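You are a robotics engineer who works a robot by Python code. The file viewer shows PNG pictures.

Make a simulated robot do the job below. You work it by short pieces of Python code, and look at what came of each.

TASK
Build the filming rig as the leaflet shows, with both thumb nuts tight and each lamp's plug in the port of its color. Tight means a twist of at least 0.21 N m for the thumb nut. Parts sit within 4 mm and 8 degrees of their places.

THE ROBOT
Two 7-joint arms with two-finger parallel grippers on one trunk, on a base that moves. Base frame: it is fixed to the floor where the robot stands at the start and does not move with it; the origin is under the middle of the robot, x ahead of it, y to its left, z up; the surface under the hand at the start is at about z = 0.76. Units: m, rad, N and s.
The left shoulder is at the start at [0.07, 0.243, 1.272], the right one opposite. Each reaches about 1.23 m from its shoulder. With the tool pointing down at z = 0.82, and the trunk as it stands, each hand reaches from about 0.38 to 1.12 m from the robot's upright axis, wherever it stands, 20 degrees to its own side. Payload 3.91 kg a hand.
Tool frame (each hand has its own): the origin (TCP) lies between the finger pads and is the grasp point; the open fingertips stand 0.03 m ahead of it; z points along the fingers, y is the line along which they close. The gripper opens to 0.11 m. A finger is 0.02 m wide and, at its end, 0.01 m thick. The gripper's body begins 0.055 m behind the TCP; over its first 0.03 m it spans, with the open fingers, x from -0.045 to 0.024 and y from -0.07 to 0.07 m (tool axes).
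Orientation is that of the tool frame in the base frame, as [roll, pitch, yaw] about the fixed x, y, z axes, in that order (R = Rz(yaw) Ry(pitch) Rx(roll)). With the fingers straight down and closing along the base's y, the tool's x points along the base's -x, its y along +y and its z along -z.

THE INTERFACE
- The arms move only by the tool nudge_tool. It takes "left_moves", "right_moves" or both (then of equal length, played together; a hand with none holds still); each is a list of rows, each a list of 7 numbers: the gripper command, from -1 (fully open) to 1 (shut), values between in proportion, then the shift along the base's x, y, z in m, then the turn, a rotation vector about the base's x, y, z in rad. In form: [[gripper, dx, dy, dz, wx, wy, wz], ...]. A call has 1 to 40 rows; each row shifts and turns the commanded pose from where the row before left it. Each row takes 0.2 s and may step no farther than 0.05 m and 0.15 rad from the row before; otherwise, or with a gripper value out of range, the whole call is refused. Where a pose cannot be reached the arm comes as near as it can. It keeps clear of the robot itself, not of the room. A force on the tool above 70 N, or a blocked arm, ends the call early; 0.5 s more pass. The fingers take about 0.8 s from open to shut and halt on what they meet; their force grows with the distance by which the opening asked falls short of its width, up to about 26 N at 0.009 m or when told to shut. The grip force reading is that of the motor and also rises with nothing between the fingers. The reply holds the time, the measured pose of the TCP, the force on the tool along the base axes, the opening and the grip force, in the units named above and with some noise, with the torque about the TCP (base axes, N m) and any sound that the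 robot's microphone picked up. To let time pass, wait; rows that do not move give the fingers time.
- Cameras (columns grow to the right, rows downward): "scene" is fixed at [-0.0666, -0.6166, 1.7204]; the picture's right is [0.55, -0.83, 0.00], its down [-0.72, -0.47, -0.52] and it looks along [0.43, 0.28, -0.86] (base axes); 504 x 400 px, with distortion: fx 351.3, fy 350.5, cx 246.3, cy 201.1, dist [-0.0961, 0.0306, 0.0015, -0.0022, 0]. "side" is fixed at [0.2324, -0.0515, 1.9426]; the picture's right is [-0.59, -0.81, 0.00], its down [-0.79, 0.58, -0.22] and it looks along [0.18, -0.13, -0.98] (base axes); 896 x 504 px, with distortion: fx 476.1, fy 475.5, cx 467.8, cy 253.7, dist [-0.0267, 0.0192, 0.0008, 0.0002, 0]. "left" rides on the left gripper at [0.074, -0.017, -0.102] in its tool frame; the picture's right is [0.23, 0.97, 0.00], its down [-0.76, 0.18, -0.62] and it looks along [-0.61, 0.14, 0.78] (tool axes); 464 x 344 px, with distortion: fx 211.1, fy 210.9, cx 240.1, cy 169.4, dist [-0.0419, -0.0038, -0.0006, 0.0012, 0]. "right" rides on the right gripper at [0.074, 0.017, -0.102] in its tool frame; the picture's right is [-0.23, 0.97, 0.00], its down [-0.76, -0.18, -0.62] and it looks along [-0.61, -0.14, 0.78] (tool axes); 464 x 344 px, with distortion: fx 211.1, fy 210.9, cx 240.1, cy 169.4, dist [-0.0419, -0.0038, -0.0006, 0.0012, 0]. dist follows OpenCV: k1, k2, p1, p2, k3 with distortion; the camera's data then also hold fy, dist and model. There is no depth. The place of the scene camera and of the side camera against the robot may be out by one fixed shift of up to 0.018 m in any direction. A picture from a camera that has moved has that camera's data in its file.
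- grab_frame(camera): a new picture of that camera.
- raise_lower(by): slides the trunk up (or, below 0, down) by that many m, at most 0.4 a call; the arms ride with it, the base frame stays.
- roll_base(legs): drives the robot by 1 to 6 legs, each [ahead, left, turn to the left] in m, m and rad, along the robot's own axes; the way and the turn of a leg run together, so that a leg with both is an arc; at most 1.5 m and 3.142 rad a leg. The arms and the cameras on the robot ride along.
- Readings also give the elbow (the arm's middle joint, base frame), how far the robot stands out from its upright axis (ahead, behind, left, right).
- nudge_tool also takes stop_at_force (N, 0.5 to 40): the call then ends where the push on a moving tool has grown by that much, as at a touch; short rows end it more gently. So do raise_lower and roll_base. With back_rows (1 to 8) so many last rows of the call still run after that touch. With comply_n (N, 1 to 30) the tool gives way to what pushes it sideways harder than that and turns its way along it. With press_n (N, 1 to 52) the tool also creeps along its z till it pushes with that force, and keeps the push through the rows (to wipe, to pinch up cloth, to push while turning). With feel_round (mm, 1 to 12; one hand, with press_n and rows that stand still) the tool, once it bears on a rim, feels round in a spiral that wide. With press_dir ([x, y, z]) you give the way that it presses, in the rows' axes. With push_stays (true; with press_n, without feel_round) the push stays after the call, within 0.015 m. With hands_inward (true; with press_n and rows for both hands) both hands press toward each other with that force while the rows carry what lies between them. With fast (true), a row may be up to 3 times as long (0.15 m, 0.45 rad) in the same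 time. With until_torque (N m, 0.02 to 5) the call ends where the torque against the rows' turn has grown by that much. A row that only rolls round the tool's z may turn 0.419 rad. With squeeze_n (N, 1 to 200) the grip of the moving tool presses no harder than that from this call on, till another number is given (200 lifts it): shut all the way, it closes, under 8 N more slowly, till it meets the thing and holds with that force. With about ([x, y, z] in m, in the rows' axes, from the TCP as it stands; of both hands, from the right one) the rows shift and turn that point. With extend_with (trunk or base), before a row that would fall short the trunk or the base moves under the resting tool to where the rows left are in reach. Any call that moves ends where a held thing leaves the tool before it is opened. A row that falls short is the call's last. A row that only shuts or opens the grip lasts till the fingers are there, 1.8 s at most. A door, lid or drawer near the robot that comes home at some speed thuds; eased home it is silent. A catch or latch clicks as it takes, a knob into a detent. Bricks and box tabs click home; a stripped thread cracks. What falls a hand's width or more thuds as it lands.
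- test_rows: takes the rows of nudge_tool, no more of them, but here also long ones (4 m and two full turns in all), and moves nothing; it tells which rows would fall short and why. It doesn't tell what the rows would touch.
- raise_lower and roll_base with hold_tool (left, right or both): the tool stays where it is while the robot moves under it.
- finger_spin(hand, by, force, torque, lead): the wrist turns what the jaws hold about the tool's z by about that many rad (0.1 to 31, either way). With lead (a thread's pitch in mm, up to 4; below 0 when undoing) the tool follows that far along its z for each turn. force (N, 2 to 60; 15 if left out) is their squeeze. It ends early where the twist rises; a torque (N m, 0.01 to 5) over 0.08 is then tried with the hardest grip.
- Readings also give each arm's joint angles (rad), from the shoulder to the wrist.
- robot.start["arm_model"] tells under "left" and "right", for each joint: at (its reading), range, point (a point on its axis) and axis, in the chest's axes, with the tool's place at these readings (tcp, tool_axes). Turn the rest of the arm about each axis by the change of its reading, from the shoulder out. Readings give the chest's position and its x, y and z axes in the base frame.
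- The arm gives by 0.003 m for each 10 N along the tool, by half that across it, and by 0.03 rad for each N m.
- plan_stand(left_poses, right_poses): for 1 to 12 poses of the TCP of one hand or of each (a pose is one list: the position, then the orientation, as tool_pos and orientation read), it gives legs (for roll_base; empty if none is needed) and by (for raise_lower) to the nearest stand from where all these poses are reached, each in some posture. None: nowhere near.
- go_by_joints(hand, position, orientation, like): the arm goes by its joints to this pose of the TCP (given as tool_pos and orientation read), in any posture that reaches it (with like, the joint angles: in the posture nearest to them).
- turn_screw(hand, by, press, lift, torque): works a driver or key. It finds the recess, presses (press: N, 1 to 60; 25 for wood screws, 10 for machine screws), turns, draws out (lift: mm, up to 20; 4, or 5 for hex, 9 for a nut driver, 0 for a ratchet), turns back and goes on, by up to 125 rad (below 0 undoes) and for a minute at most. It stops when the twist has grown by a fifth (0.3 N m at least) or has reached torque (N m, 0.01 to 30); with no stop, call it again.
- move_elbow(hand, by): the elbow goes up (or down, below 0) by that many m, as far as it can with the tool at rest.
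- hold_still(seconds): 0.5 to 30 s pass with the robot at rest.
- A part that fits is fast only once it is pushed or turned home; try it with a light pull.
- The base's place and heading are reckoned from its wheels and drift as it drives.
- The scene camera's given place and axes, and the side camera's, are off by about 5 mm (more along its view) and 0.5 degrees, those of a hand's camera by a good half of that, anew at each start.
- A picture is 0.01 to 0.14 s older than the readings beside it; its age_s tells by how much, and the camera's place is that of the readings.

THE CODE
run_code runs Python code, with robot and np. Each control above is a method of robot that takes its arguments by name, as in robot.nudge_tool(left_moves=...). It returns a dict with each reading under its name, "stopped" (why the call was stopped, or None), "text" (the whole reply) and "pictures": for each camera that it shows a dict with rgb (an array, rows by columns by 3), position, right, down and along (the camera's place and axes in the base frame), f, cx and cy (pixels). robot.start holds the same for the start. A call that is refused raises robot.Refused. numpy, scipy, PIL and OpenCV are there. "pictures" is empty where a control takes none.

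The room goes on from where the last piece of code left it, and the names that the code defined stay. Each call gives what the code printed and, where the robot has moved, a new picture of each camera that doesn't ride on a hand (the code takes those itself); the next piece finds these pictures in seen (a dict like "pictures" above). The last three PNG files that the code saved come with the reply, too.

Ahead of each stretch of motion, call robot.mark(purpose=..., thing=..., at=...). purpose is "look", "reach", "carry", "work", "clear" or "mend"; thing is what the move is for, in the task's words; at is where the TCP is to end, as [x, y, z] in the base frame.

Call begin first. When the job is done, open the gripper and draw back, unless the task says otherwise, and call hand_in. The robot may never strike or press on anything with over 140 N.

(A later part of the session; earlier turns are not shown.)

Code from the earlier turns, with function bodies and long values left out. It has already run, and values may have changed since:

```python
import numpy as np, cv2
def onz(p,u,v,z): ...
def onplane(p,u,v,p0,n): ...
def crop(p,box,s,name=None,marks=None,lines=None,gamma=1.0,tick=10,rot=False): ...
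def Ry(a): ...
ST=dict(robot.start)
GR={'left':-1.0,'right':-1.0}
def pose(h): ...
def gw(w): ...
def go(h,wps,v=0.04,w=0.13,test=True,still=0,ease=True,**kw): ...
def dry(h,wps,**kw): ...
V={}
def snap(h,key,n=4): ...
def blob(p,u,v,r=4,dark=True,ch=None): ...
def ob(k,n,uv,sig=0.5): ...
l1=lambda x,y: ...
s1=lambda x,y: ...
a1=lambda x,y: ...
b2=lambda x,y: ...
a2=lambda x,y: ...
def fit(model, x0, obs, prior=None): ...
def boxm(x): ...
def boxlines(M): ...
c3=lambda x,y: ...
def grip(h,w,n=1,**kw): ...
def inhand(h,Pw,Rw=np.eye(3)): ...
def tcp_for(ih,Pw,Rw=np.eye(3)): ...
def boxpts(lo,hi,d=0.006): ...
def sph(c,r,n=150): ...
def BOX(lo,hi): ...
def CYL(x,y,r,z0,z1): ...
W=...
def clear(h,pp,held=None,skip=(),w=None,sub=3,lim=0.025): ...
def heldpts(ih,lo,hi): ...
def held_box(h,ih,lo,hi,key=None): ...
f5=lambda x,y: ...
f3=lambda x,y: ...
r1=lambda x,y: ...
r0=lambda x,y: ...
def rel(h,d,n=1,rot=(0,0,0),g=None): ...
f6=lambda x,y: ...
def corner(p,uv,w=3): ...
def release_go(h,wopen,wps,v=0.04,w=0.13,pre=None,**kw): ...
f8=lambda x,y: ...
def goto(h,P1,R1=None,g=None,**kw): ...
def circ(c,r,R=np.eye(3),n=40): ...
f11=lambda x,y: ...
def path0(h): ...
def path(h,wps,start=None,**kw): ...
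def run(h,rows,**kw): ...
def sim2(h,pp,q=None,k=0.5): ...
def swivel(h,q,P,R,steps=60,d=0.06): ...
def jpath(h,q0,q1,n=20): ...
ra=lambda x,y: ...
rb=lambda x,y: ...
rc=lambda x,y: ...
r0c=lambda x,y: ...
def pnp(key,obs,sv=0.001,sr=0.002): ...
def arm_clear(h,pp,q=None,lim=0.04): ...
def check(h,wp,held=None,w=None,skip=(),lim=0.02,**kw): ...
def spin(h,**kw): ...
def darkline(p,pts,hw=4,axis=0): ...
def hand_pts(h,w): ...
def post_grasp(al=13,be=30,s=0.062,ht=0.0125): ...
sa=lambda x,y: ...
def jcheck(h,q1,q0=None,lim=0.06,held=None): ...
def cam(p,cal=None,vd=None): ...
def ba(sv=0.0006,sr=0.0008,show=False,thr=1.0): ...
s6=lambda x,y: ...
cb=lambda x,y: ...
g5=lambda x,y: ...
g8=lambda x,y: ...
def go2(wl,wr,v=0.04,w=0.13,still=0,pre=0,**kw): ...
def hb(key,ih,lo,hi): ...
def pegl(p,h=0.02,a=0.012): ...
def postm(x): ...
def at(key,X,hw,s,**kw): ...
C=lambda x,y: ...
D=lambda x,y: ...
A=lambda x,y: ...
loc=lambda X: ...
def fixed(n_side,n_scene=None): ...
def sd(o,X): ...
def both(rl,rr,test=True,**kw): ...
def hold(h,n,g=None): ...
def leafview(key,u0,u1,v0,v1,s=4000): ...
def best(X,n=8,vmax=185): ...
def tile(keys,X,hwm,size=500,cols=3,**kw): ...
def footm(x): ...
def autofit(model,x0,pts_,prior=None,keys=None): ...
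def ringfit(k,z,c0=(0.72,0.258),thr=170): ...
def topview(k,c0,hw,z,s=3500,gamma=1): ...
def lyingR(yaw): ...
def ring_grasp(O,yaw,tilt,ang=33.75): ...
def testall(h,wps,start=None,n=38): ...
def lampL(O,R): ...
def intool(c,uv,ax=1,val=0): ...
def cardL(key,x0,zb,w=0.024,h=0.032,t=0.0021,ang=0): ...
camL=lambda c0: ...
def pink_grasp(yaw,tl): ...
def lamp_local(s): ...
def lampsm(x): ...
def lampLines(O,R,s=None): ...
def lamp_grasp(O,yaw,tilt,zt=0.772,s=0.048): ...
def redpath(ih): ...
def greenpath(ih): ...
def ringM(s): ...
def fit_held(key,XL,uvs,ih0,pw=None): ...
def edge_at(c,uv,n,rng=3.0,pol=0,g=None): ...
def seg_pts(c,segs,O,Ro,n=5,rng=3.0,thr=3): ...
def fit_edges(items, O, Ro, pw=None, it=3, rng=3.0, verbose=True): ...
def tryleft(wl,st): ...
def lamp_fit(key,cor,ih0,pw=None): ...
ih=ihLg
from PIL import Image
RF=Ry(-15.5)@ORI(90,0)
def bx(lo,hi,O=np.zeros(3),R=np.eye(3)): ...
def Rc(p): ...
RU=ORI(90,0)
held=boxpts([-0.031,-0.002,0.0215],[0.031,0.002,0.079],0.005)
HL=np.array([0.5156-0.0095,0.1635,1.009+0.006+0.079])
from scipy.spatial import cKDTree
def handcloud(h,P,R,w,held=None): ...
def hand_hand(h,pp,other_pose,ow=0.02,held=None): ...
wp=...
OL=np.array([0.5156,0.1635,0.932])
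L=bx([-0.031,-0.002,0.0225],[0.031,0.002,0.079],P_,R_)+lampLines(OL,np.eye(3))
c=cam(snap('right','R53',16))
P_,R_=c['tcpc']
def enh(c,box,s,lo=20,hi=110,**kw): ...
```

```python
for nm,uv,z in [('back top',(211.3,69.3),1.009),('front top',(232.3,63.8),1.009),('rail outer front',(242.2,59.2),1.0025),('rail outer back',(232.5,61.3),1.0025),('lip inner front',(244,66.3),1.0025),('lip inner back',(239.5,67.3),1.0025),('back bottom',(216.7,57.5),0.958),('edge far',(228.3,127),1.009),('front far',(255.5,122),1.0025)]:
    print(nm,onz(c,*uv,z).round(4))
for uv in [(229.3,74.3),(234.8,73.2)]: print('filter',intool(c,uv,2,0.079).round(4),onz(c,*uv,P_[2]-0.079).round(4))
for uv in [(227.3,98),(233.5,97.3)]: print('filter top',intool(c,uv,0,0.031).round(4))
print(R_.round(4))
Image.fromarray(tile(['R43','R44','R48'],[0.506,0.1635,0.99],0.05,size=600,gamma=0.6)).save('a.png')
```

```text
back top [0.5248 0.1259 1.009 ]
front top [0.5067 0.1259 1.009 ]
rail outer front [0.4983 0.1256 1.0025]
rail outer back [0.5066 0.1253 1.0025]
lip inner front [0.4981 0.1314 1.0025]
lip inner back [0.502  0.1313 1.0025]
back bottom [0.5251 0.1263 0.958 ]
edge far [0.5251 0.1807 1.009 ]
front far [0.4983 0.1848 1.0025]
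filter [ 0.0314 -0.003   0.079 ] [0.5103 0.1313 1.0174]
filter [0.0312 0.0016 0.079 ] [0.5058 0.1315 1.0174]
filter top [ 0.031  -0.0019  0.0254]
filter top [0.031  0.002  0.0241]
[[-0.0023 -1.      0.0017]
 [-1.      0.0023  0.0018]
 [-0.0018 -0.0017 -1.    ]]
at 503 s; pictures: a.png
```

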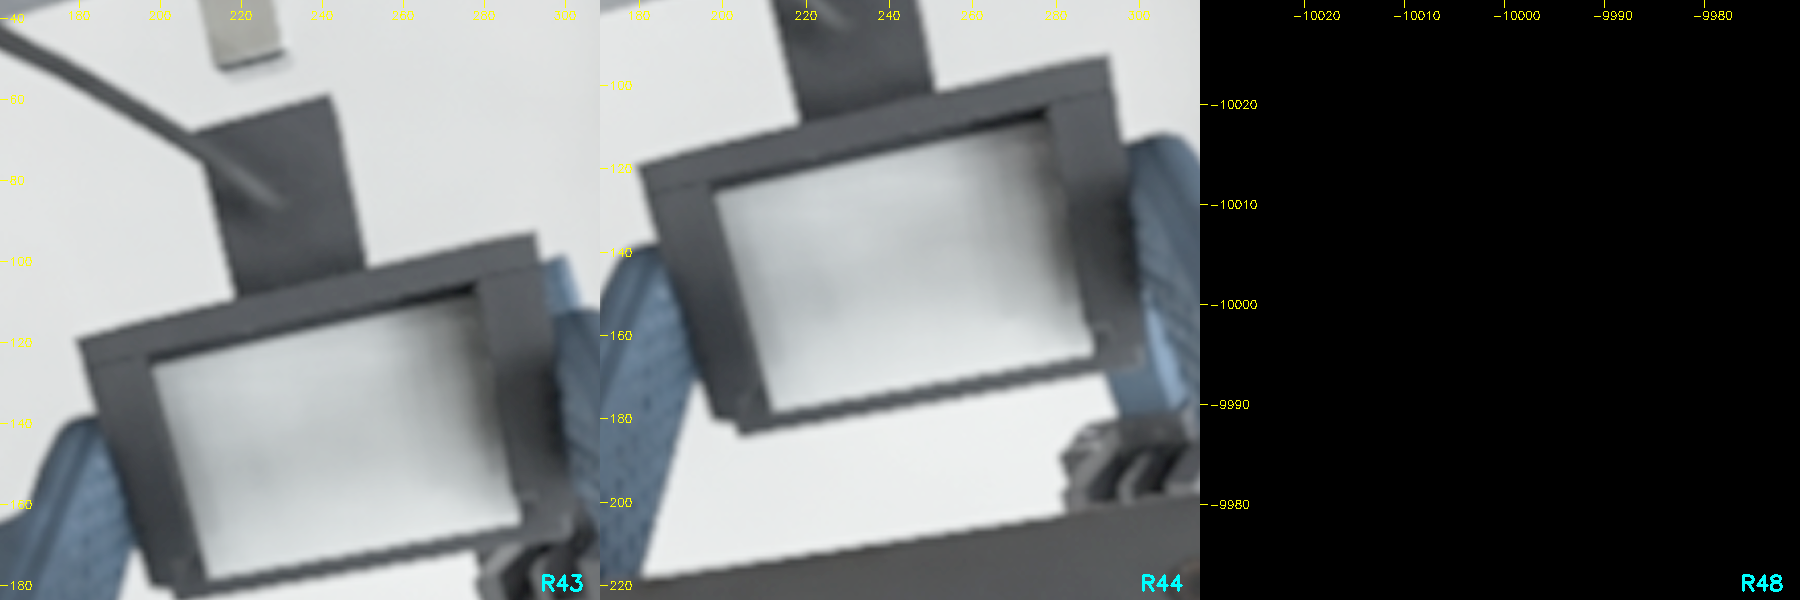

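```python
robot.mark(purpose='work',thing='orange filter',at=[0.5035,0.1626,1.042])
rows=[[1,-0.0025,0,-0.002,0,0,0],[1,-0.0013,0,-0.003,0,0,0]]+[[1,0,0,-0.002,0,0,0]]*8
r=run('right',rows,stop_at_force=3)
c=cam(snap('right','R54',8)); P_,R_=c['tcpc']; print(P_)
Image.fromarray(np.hstack([enh(c,(205,48,260,130),12,tick=5),crop(c,(205,48,260,130),12,tick=5)])).save('a.png')
```

```text
right t 505.5 P [0.5046 0.1641 1.0756] z [ 0.003 -0.    -1.   ] y [-1.     0.003 -0.003] F [-0.3, -1.4, 0.1] T [-0.02, -0.03, 0.01] w 0.0031 gf 25.7
   q [1.091, 0.389, -1.501, 2.149, 1.122, -1.71, 0.141] el [0.5262, -0.3348, 1.2192] chest [0.0136, 0.0821, 1.4528]
   err mm [3.3 0.6 1.6] mrad [-0.  -2.6 -3.2]
[0.5039 0.1645 1.0754]
at 506 s; pictures: scene, side, a.png
```

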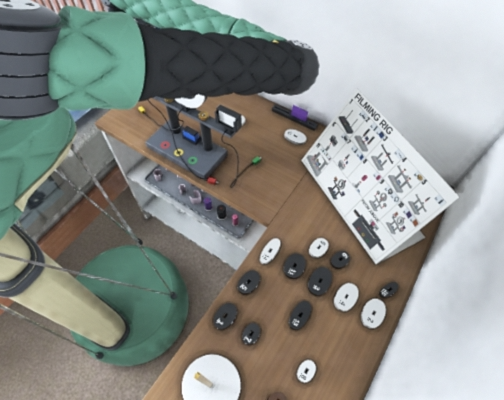

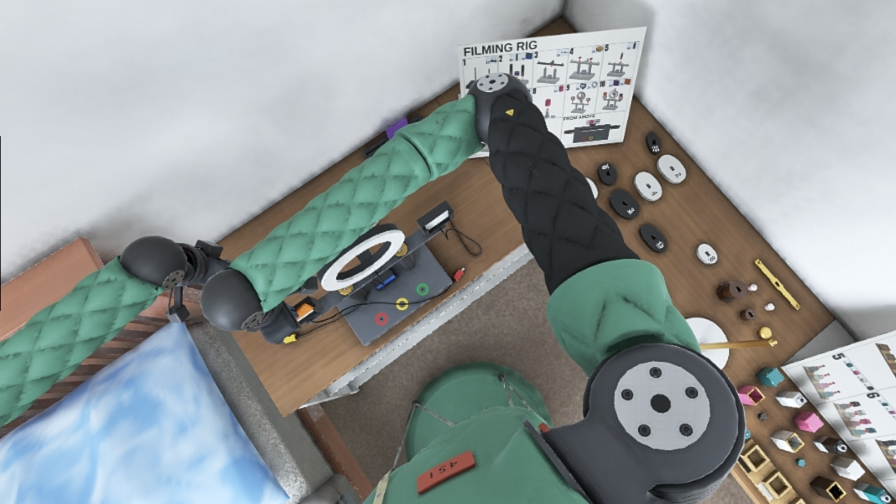

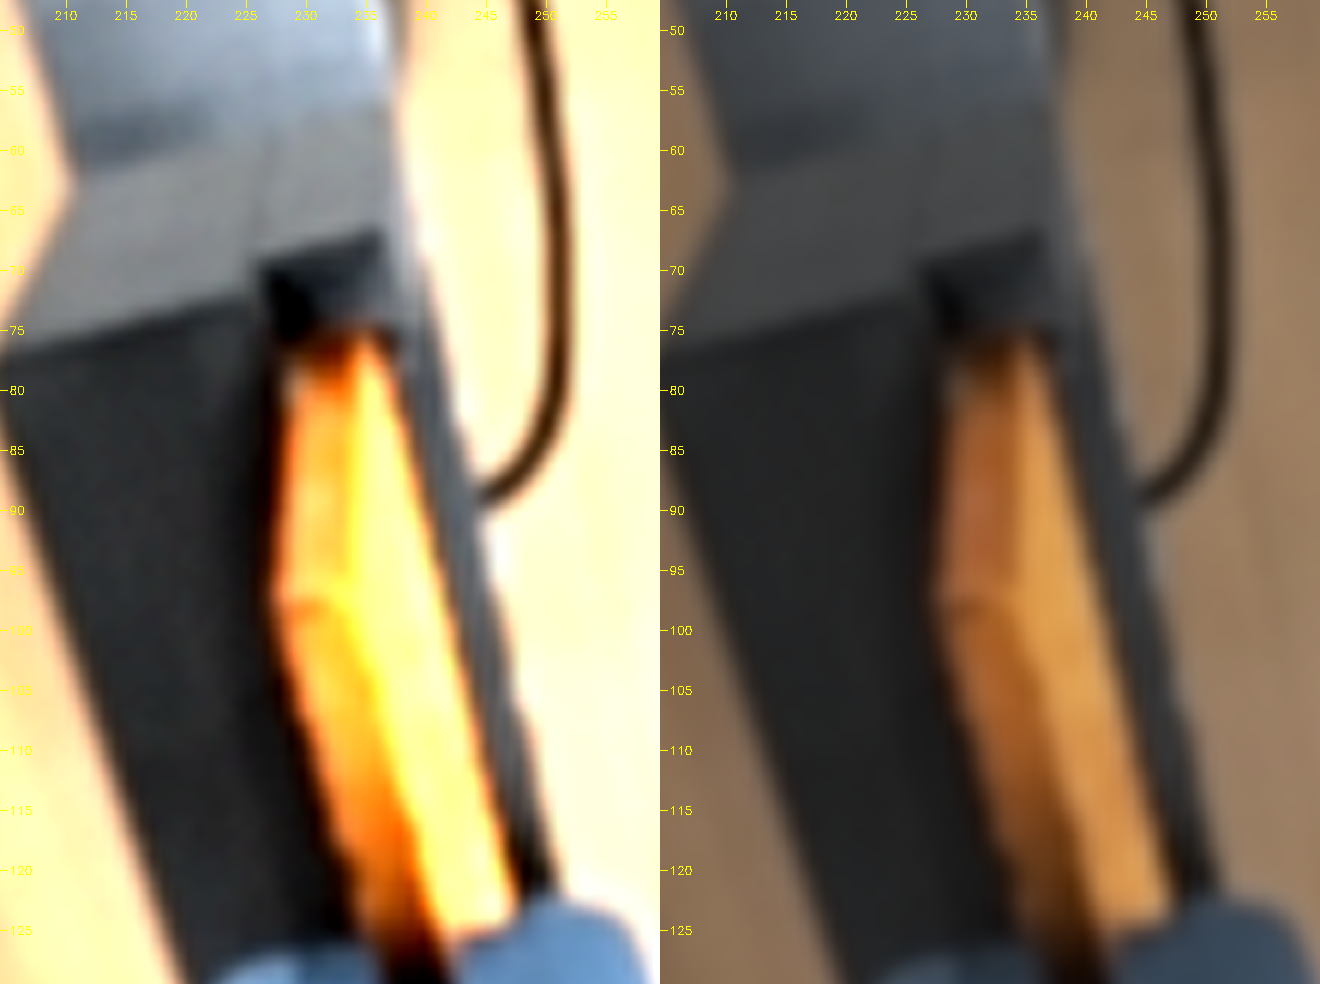

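```python
rows=[[1,-0.0003,-0.0012,-0.004,0,0,0]]+[[1,0,0,-0.0048,0,0,0]]*5+[[1,0,0,-0.002,0,0,0]]*6
r=run('right',rows,stop_at_force=3)
c=cam(snap('right','R55',8)); P_,R_=c['tcpc']; print(P_)
Image.fromarray(np.hstack([enh(c,(185,60,265,150),9,tick=5),crop(c,(185,60,265,150),9,tick=5)])).save('a.png')
```

```text
>> stopped in row 6 (right hand): the force on the tool changed by as much as was asked; the commanded pose now lies on the row's line, as far along as the tool got
right t 507.1 P [0.5011 0.1611 1.0596] z [ 0.007  0.006 -1.   ] y [-1.     0.002 -0.007] F [1.0, 0.4, -0.1] T [0.05, -0.08, 0.03] w 0.0029 gf 26.3
   q [1.073, 0.396, -1.517, 2.142, 1.093, -1.691, 0.133] el [0.5218, -0.3376, 1.2081] chest [0.0136, 0.0822, 1.4528]
   err mm [ 0.1 -1.2  0. ] mrad [ 6.  -6.6 -2.2]
[0.5013 0.1615 1.0594]
at 507 s; pictures: scene, side, a.png
```

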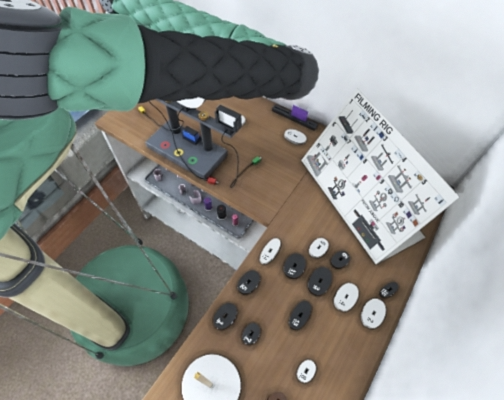

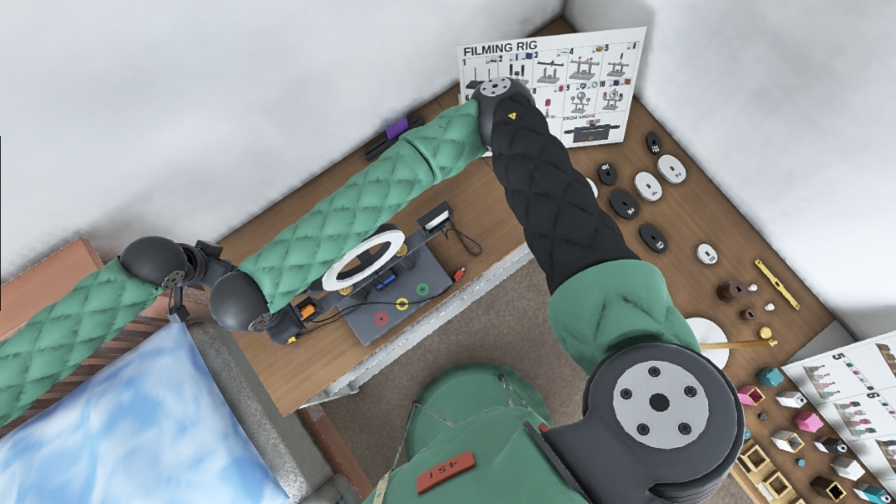

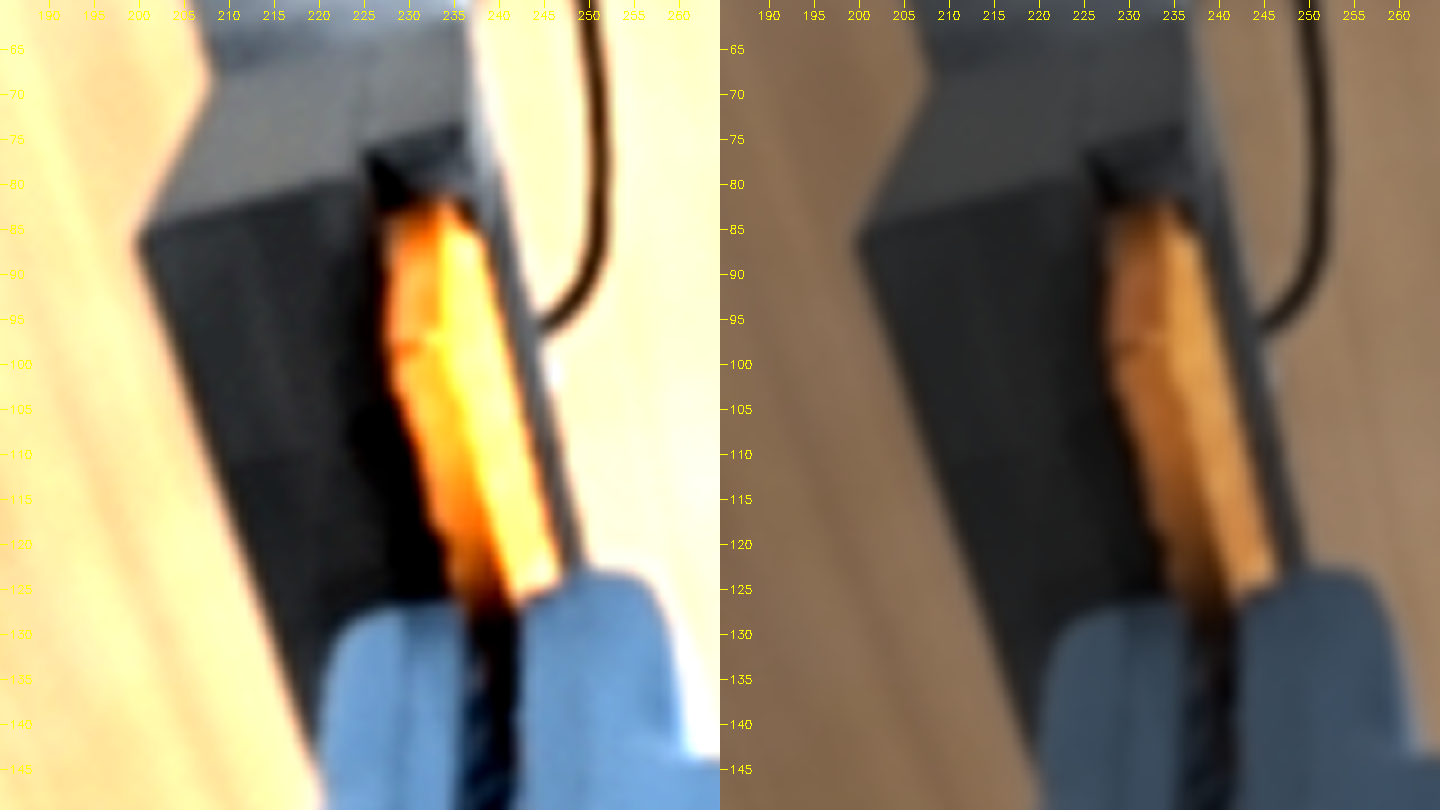

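```python
rows=[[1,0.0015,0.0006,-0.002,0,0,0]]+[[1,0,0,-0.003,0,0,0]]*4+[[1,0,0,-0.0015,0,0,0]]*6
r=run('right',rows,stop_at_force=4)
c=cam(snap('right','R56',8)); P_,R_=c['tcpc']; print(P_)
Image.fromarray(np.hstack([enh(c,(185,70,265,160),9,tick=5),crop(c,(185,70,265,160),9,tick=5)])).save('a.png')
```

```text
>> stopped in row 7 (right hand): the force on the tool changed by as much as was asked; the commanded pose now lies on the row's line, as far along as the tool got
right t 509.0 P [0.5032 0.162  1.0456] z [ 0.004  0.003 -1.   ] y [-1.     0.001 -0.004] F [1.1, 0.5, 1.0] T [0.07, -0.04, 0.01] w 0.0029 gf 25.8
   q [1.061, 0.396, -1.527, 2.128, 1.075, -1.677, 0.12] el [0.5178, -0.3402, 1.207] chest [0.0135, 0.0821, 1.4528]
   err mm [ 0.7 -0.9  0. ] mrad [ 3.  -3.6 -1.2]
[0.5028 0.1618 1.0465]
at 509 s; pictures: scene, side, a.png
```

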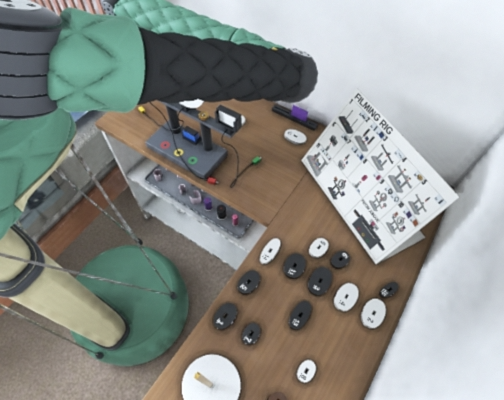

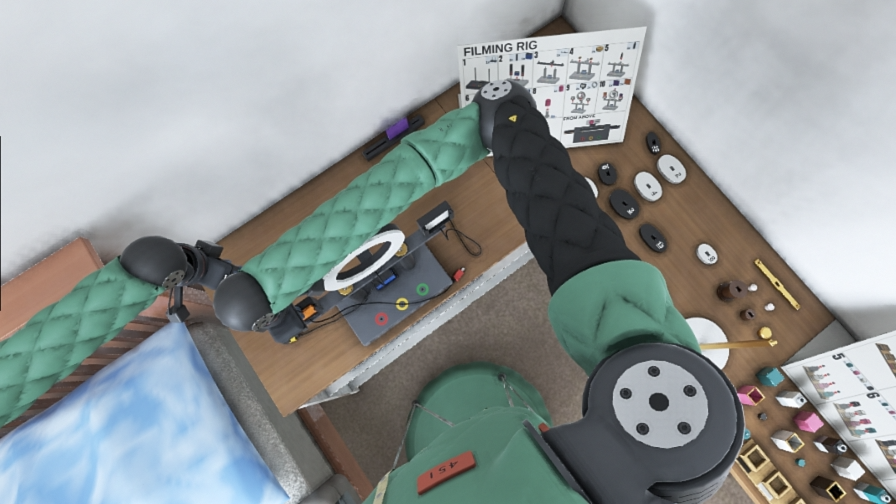

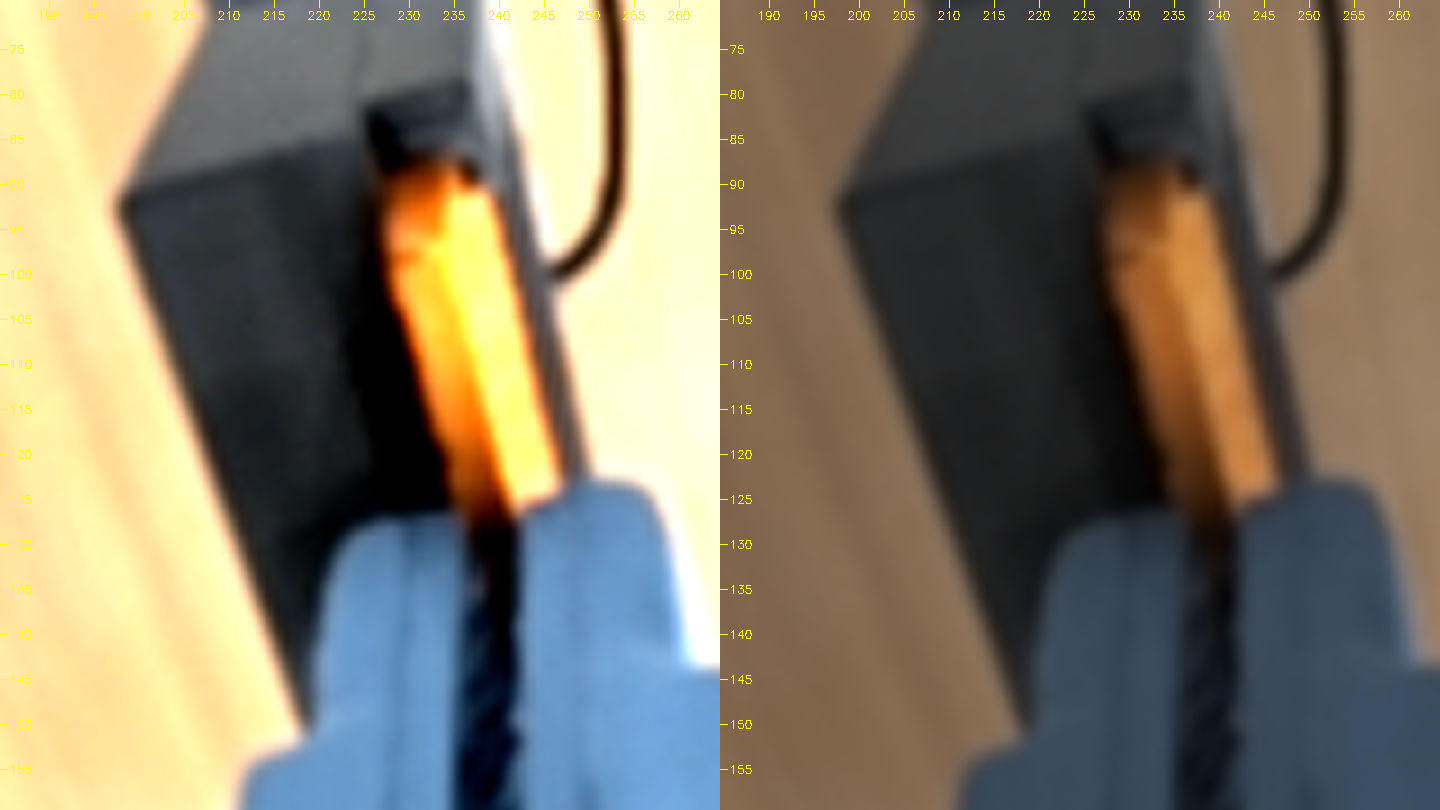

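```python
rows=[[1,0.0006,0.0003,-0.001,0,0,0]]+[[1,0,0,-0.001,0,0,0]]*6
r=run('right',rows,stop_at_force=9)
c=cam(snap('right','R57',8)); P_,R_=c['tcpc']; print(P_)
Image.fromarray(np.hstack([enh(c,(185,70,265,160),9,tick=5),crop(c,(185,70,265,160),9,tick=5)])).save('a.png')
```

```text
>> stopped in row 5 (right hand): the force on the tool changed by as much as was asked; the commanded pose now lies on the row's line, as far along as the tool got
right t 510.4 P [0.5034 0.1637 1.0471] z [ 0.002 -0.004 -1.   ] y [-1.     0.002 -0.002] F [0.2, 0.1, 1.7] T [0.03, -0.01, 0.0] w 0.0032 gf 25.4
   q [1.063, 0.393, -1.527, 2.122, 1.079, -1.682, 0.12] el [0.5192, -0.3366, 1.2037] chest [0.0137, 0.0823, 1.4527]
   err mm [0.3 0.5 0. ] mrad [-4.  -1.6 -2.2]
[0.5037 0.1634 1.0463]
at 510 s; pictures: scene, side, a.png
```

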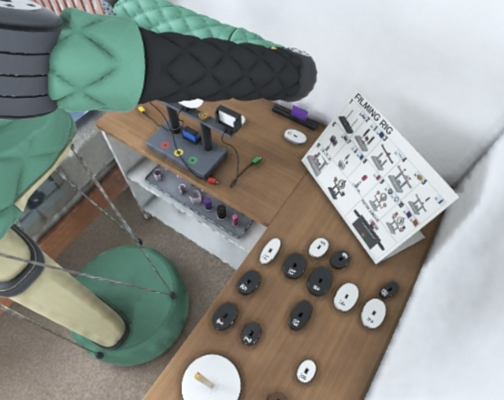

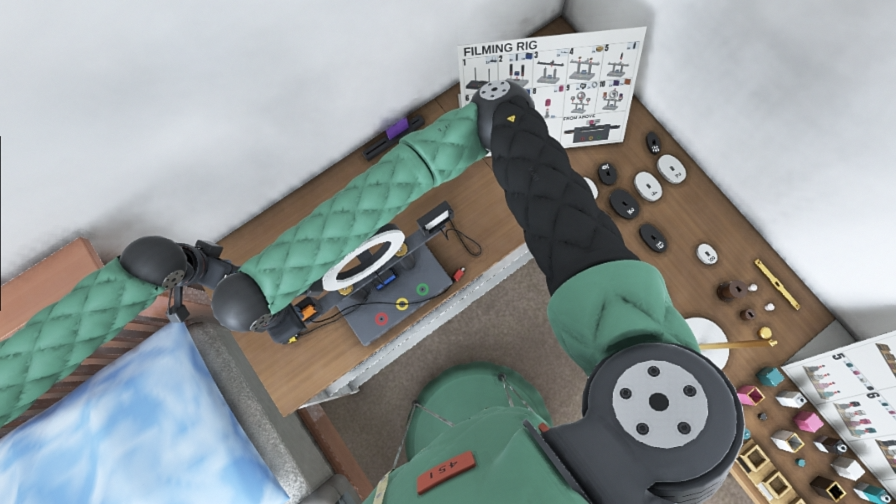

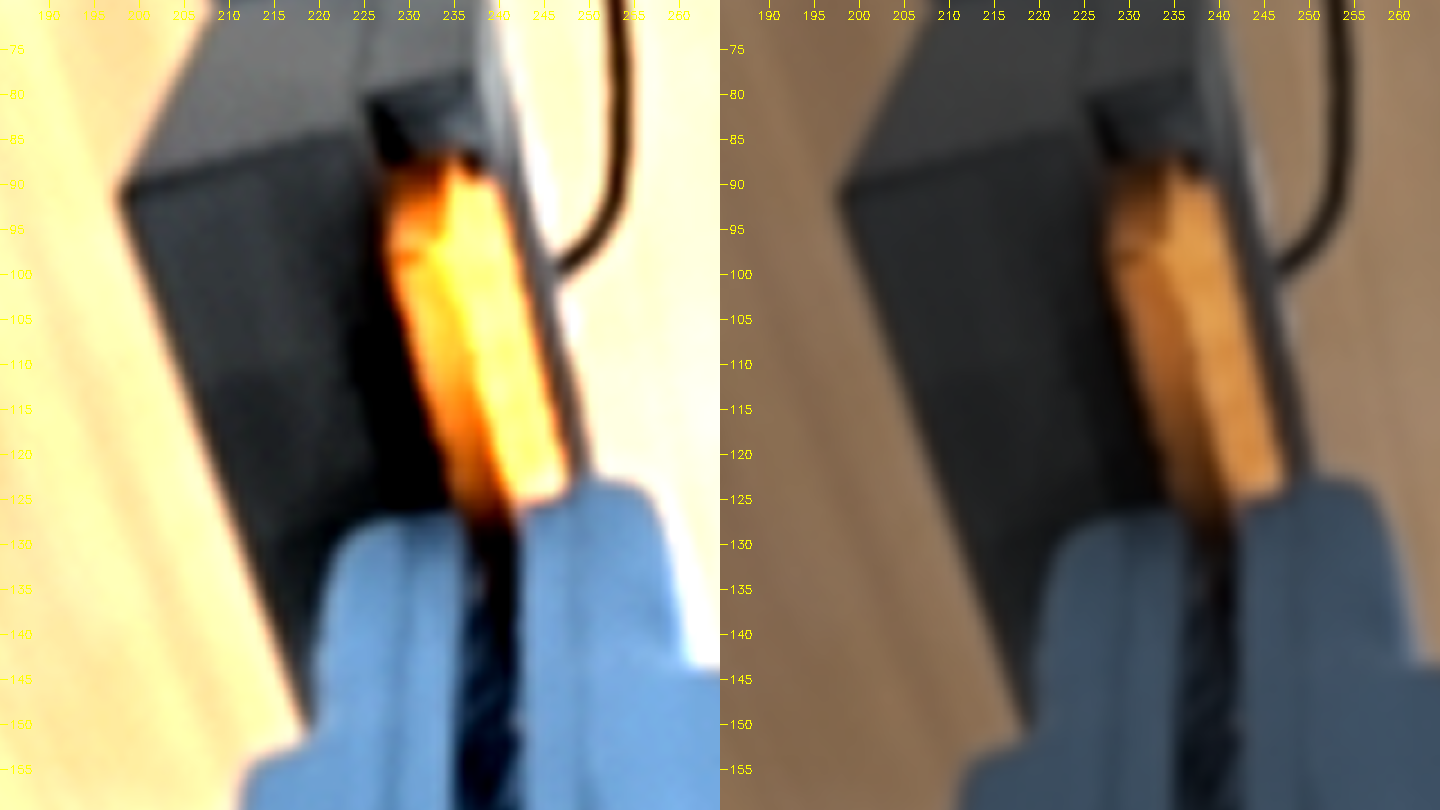

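```python
c=cam('R48'); Image.fromarray(enh(c,(170,85,310,195),10,lo=15,hi=120,tick=5)).save('a.png')
P_,R_=c['tcpc']; print(P_+R_@ih[0], (R_@ih[1]).round(3))
```

```text
[ 0.5157 -0.1657  0.9321] [[ 1.     0.001 -0.005]
 [-0.001  1.    -0.006]
 [ 0.005  0.006  1.   ]]
at 510 s; pictures: a.png
```

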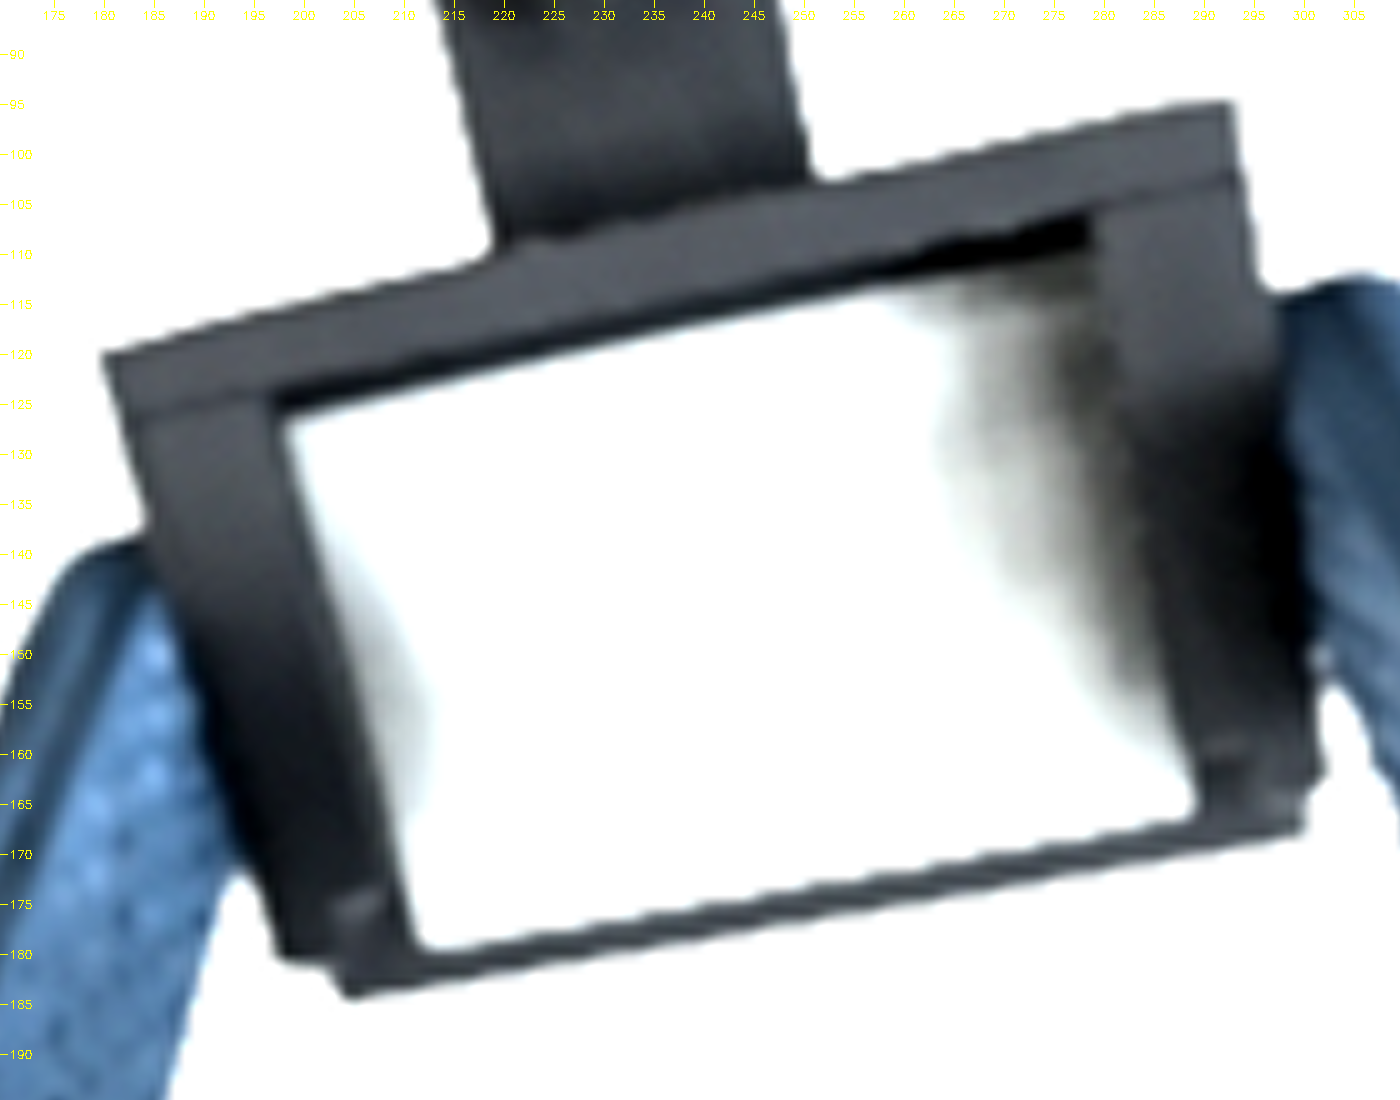

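```python
for nm,uv,x in [('bottom L',(180,120),0.5011),('floor L',(182.5,126.5),0.5011),('floor in L',(196.5,124),0.5011),('bottom R',(293,94.7),0.5011),('floor R',(293.7,102.2),0.5011),('floor in R',(278.7,105.3),0.5011),('top L',(204.5,184.6),0.5083),('top R',(300,168),0.5083),('rail top L',(198,180.6),0.5011),('rail top R',(302,162),0.5011)]:
    print(nm,onplane(c,*uv,[x,0,0],[1,0,0]).round(4))
c=cam('R57'); P_,R_=c['tcpc']
print('body top corner',onplane(c,197.3,91.3,[0,0.1258,0],[0,1,0]).round(4),onz(c,197.3,91.3,1.009).round(4))
print('filter top corner',[onplane(c,227.3,98.2,[0,y,0],[0,1,0]).round(4) for y in(0.1315,0.132,0.1325,0.133)])
# height of filter from rack views
c=cam('R52'); print('slot ends',onz(c,257.5,61,0.7754).round(4),onz(c,268,124,0.7754).round(4))
```

```text
bottom L [ 0.5011 -0.2023  0.9584]
floor L [ 0.5011 -0.2019  0.9628]
floor in L [ 0.5011 -0.1922  0.9633]
bottom R [ 0.5011 -0.1292  0.9588]
floor R [ 0.5011 -0.1294  0.9632]
floor in R [ 0.5011 -0.1386  0.9631]
top L [ 0.5083 -0.2013  1.0084]
top R [ 0.5083 -0.1303  1.0088]
rail top L [ 0.5011 -0.2025  1.0019]
rail top R [ 0.5011 -0.1294  1.0021]
body top corner [0.5234 0.1258 1.0152] [0.5251 0.1275 1.009 ]
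filter top corner [array([0.5053, 0.1315, 1.0237]), array([0.5055, 0.132 , 1.0222]), array([0.5057, 0.1325, 1.0207]), array([0.5059, 0.133 , 1.0192])]
slot ends [ 0.8236 -0.2123  0.7754] [ 0.8238 -0.1503  0.7754]
at 510 s; pictures: none, as the robot has not moved
```

```python
W['filtLM']=BOX([0.502,0.131,0.96],[0.508,0.194,1.021])
tipP=np.array([0.8262,-0.2534,0.8135]); PP=tipP-0.03*RF[:,2]; HP=PP-0.03*RF[:,2]-[0.0015,0,0]
P,R=path0('right')
wp=[(P+[0.002,0,0.03],RU,0.013),([0.55,0.145,1.12],RU,0.013),([0.625,0.08,1.14],RU,0.013),([0.69,-0.06,1.10],Ry(-5)@RU,0.013),([0.775,-0.235,0.965],RF,0.013),(HP,RF,0.013)]
GR['right']=gw(0.013); E=check('right',wp,lim=0.04); print(hand_hand('right',path('right',wp),pose('left'))); GR['right']=1.0
```

```text
19 rows every row is in reach
  clr ('fingers', 'filtLM') 2.4 at [0.503 0.163 1.052]
  clr ('cam', 'ringM') 5.4 at [0.503 0.163 1.052]
  clr ('body', 'wall') 12.6 at [ 0.809 -0.253  0.871]
  clr ('fingers', 'lampLM') 13.4 at [0.503 0.163 1.052]
  clr ('fingers', 'filters') 21.1 at [ 0.809 -0.253  0.871]
  clr ('fingers', 'wall') 25.0 at [ 0.809 -0.253  0.871]
  clr ('body', 'micM') 26.3 at [ 0.668 -0.012  1.114]
  clr ('fingers', 'micM') 29.5 at [0.646 0.035 1.127]
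  clr ('fingers', 'ringM') 33.9 at [0.575 0.123 1.127]
  clr ('fingers', 'camB') 38.2 at [0.635 0.058 1.134]
sim2 elbow min [ 0.3775 -0.5672  1.2126] max [ 0.5361 -0.3354  1.2954] err 0.0 q [ 0.96  0.85 -1.45  1.54  0.96 -1.03 -0.74]
  arm [(('fore', 'ringM'), 38)]
(np.float64(0.029163863100229906), array([0.546, 0.147, 1.116]))
at 510 s; pictures: scene, side
```

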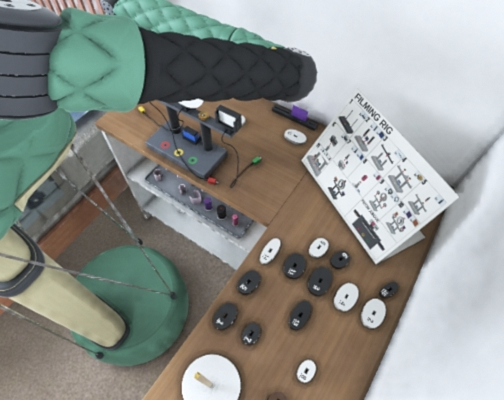

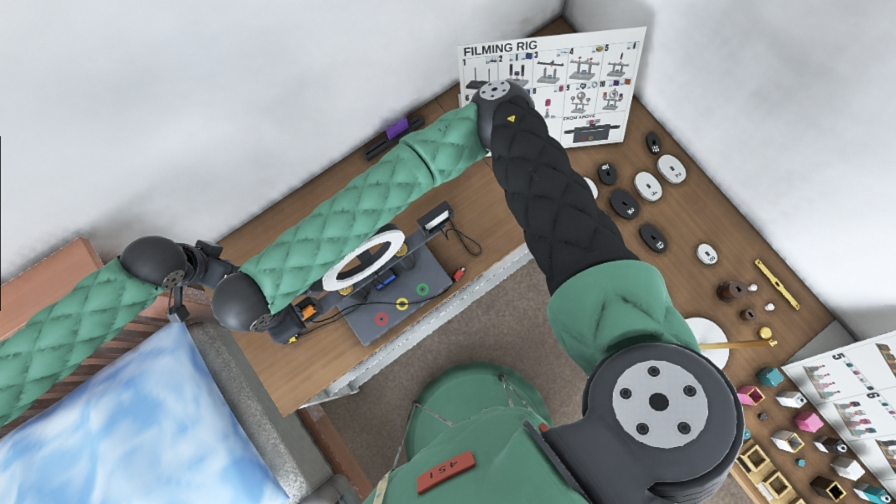

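```python
wp=[(P+[0.001,0,0.03],RU,0.013),([0.54,0.135,1.13],RU,0.013),([0.62,0.065,1.16],RU,0.013),([0.695,-0.07,1.11],Ry(-5)@RU,0.013),([0.775,-0.235,0.965],RF,0.013),(HP,RF,0.013)]
GR['right']=gw(0.013); E=check('right',wp,lim=0.03); print(hand_hand('right',path('right',wp),pose('left'))); GR['right']=1.0
robot.mark(purpose='clear',thing='orange filter',at=[float(x) for x in wp[0][0]])
grip('right',0.013)
robot.mark(purpose='reach',thing='purple filter',at=[float(x) for x in HP])
r=go('right',wp,still=1)
c=cam(snap('right','R58',8)); P_,R_=c['tcpc']; print('tip',P_+0.03*R_[:,2])
L=bx([0.8242,-0.2844,0.7754],[0.828,-0.2224,0.8225])
Image.fromarray(np.hstack([crop(c,(205,50,290,170),7,lines=L),crop(c,(205,50,290,170),7)])).save('a.png')
fixed('S20','C15')
```

```text
20 rows every row is in reach
  clr ('fingers', 'filtLM') 2.1 at [0.503 0.163 1.052]
  clr ('cam', 'ringM') 5.2 at [0.503 0.163 1.052]
  clr ('body', 'wall') 12.6 at [ 0.809 -0.253  0.871]
  clr ('fingers', 'lampLM') 13.2 at [0.503 0.163 1.052]
  clr ('fingers', 'ringM') 20.0 at [0.567 0.111 1.14 ]
  clr ('fingers', 'micM') 21.1 at [0.633 0.041 1.151]
  clr ('fingers', 'filters') 21.1 at [ 0.809 -0.253  0.871]
  clr ('fingers', 'wall') 25.0 at [ 0.809 -0.253  0.871]
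sim2 elbow min [ 0.3781 -0.568   1.2123] max [ 0.534  -0.3354  1.3027] err 0.0 q [ 0.97  0.85 -1.45  1.54  0.96 -1.03 -0.74]
  arm [(('fore', 'ringM'), 38)]
(np.float64(0.04269952376680395), array([0.533, 0.141, 1.12 ]))
right t 511.2 P [0.5034 0.1639 1.0468] z [ 0.002 -0.004 -1.   ] y [-1.     0.002 -0.002] F [-0.1, -0.4, 0.9] T [0.0, -0.01, -0.01] w 0.0127 gf 0.1
   q [1.063, 0.393, -1.529, 2.122, 1.079, -1.682, 0.12] el [0.5192, -0.3366, 1.2037] chest [0.0136, 0.0821, 1.4528]
   err mm [ 0.3  0.7 -0.3] mrad [-4.  -1.6 -2.2]
right t 516.5 P [ 0.811  -0.2544  0.8692] z [ 0.267  0.006 -0.964] y [-0.964 -0.001 -0.267] F [-0.5, 0.3, 0.6] T [0.0, -0.01, -0.01] w 0.0127 gf 0.0
   q [0.953, 0.853, -1.429, 1.564, 0.946, -1.044, -0.738] el [0.3823, -0.547, 1.233] chest [0.0139, 0.0776, 1.4521]
   err mm [ 2.3 -1.  -2.1] mrad [ 5.  -0.1  2.8]
tip [ 0.8197 -0.2543  0.8405]
at 516 s; pictures: scene, side, a.png
```

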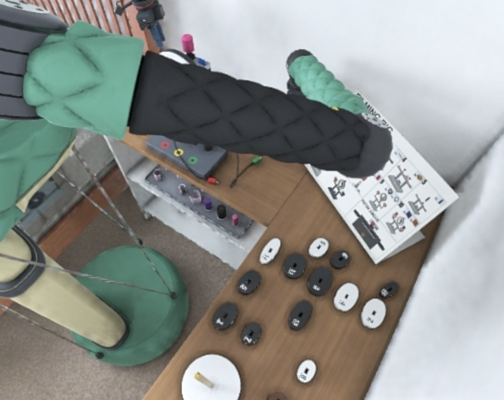

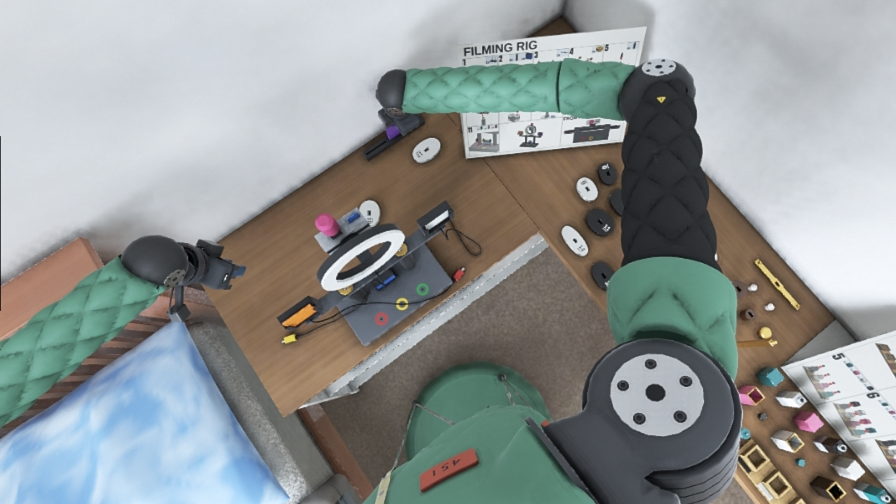

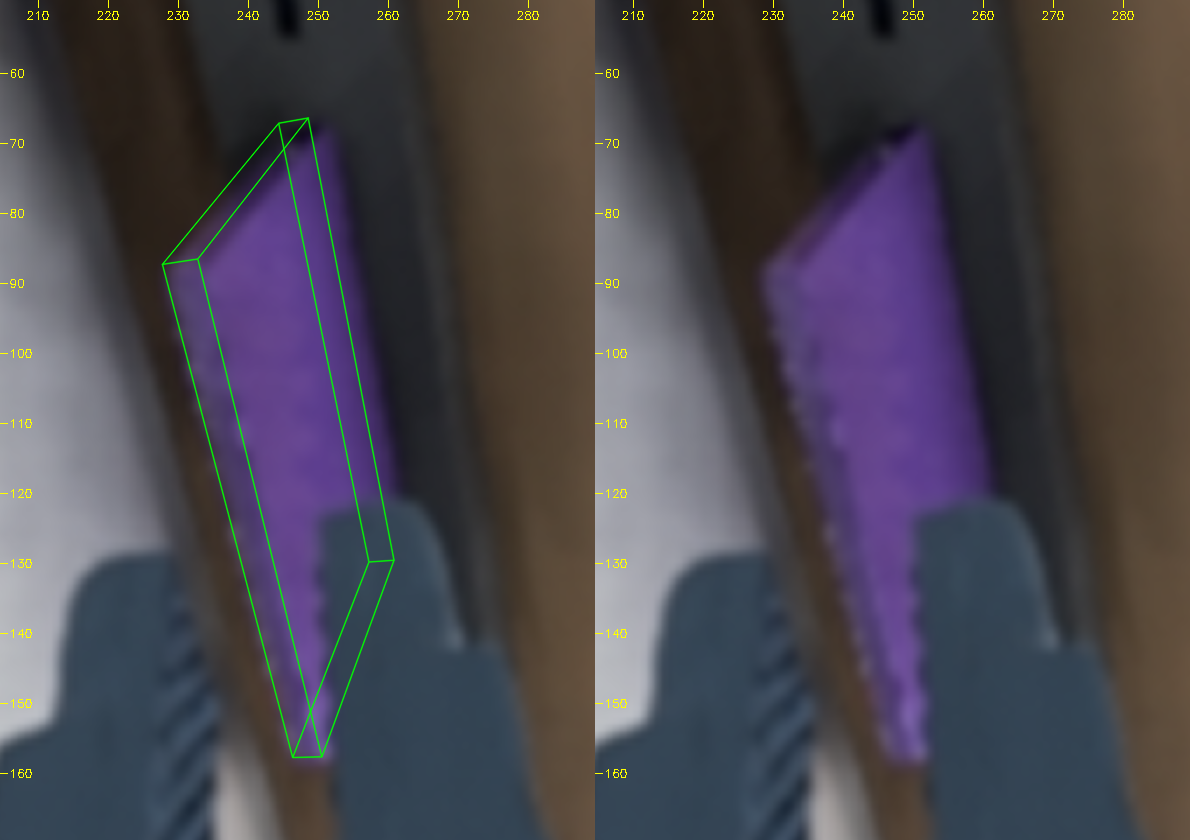

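```python
tip=P_+0.03*R_[:,2]; dd=np.array([0.8265,-0.2527,0.8130])-tip; print(dd)
robot.mark(purpose='reach',thing='purple filter',at=[float(x) for x in P_+dd])
g=gw(0.013)
r=run('right',[[g,*(dd*f).tolist(),0,0,0] for f in(0.35,0.35,0.2,0.1)]+[[g,0,0,0,0,0,0]])
c=cam(snap('right','R59')); P_,R_=c['tcpc']; tip=P_+0.03*R_[:,2]; print('tip',tip)
e=np.array([0.8265,-0.2527,0.8133])-tip; print(e)
if np.abs(e).max()<0.003:
    r=run('right',[[g,*e.tolist(),0,0,0],[1,0,0,0,0,0,0]] if np.abs(e).max()>0.0008 else [[1,0,0,0,0,0,0]],squeeze_n=6)
    snap('right','R60')
    robot.mark(purpose='carry',thing='purple filter',at=[0.819,-0.2527,0.879])
    if 0.002<ST['right_grip_width']<0.009:
        r=run('right',[[1,0,0,0.015,0,0,0],[1,0,0,0.02,0,0,0]],squeeze_n=6)
    c=cam(snap('right','R61',8)); P_,R_=c['tcpc']
    L=bx([-0.031,-0.002,0.0225],[0.031,0.002,0.079],P_,R_)
    Image.fromarray(np.hstack([crop(cam('R60'),(210,55,270,165),9),crop(c,(210,55,270,165),9,lines=L),crop(c,(210,55,270,165),9)])).save('a.png')
```

```text
[ 0.0068  0.0016 -0.0275]
right t 517.6 P [ 0.8161 -0.2512  0.8419] z [ 0.265  0.006 -0.964] y [-0.964 -0.001 -0.265] F [0.0, -0.3, 0.1] T [-0.01, 0.02, -0.03] w 0.0127 gf 0.0
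   q [0.932, 0.824, -1.433, 1.508, 0.935, -1.012, -0.75] el [0.3874, -0.5372, 1.2215] chest [0.0138, 0.0777, 1.4521]
   err mm [ 0.7  0.6 -1.9] mrad [5.  1.9 2.8]
tip [ 0.8237 -0.2513  0.8126]
[ 0.0028 -0.0014  0.0007]
right t 518.6 P [ 0.8207 -0.2535  0.844 ] z [ 0.267 -0.003 -0.964] y [-0.964 -0.005 -0.267] F [-0.3, 0.2, 1.1] T [0.01, 0.05, 0.03] w 0.006 gf 5.6
   q [0.944, 0.82, -1.447, 1.499, 0.937, -1.009, -0.75] el [0.3912, -0.5366, 1.2265] chest [0.0126, 0.0777, 1.453]
   err mm [ 2.5 -0.3 -0.5] mrad [-4.  -0.1  3.8]
right t 519.9 P [ 0.8186 -0.2531  0.8775] z [ 0.266  0.003 -0.964] y [-0.964 -0.003 -0.266] F [-0.7, -0.1, 0.3] T [-0.01, 0.0, -0.02] w 0.0036 gf 6.3
   q [0.967, 0.848, -1.429, 1.557, 0.953, -1.056, -0.744] el [0.3892, -0.5467, 1.2374] chest [0.013, 0.0775, 1.453]
   err mm [ 0.4  0.1 -2. ] mrad [2.  0.9 3.8]
at 520 s; pictures: scene, side, a.png
```

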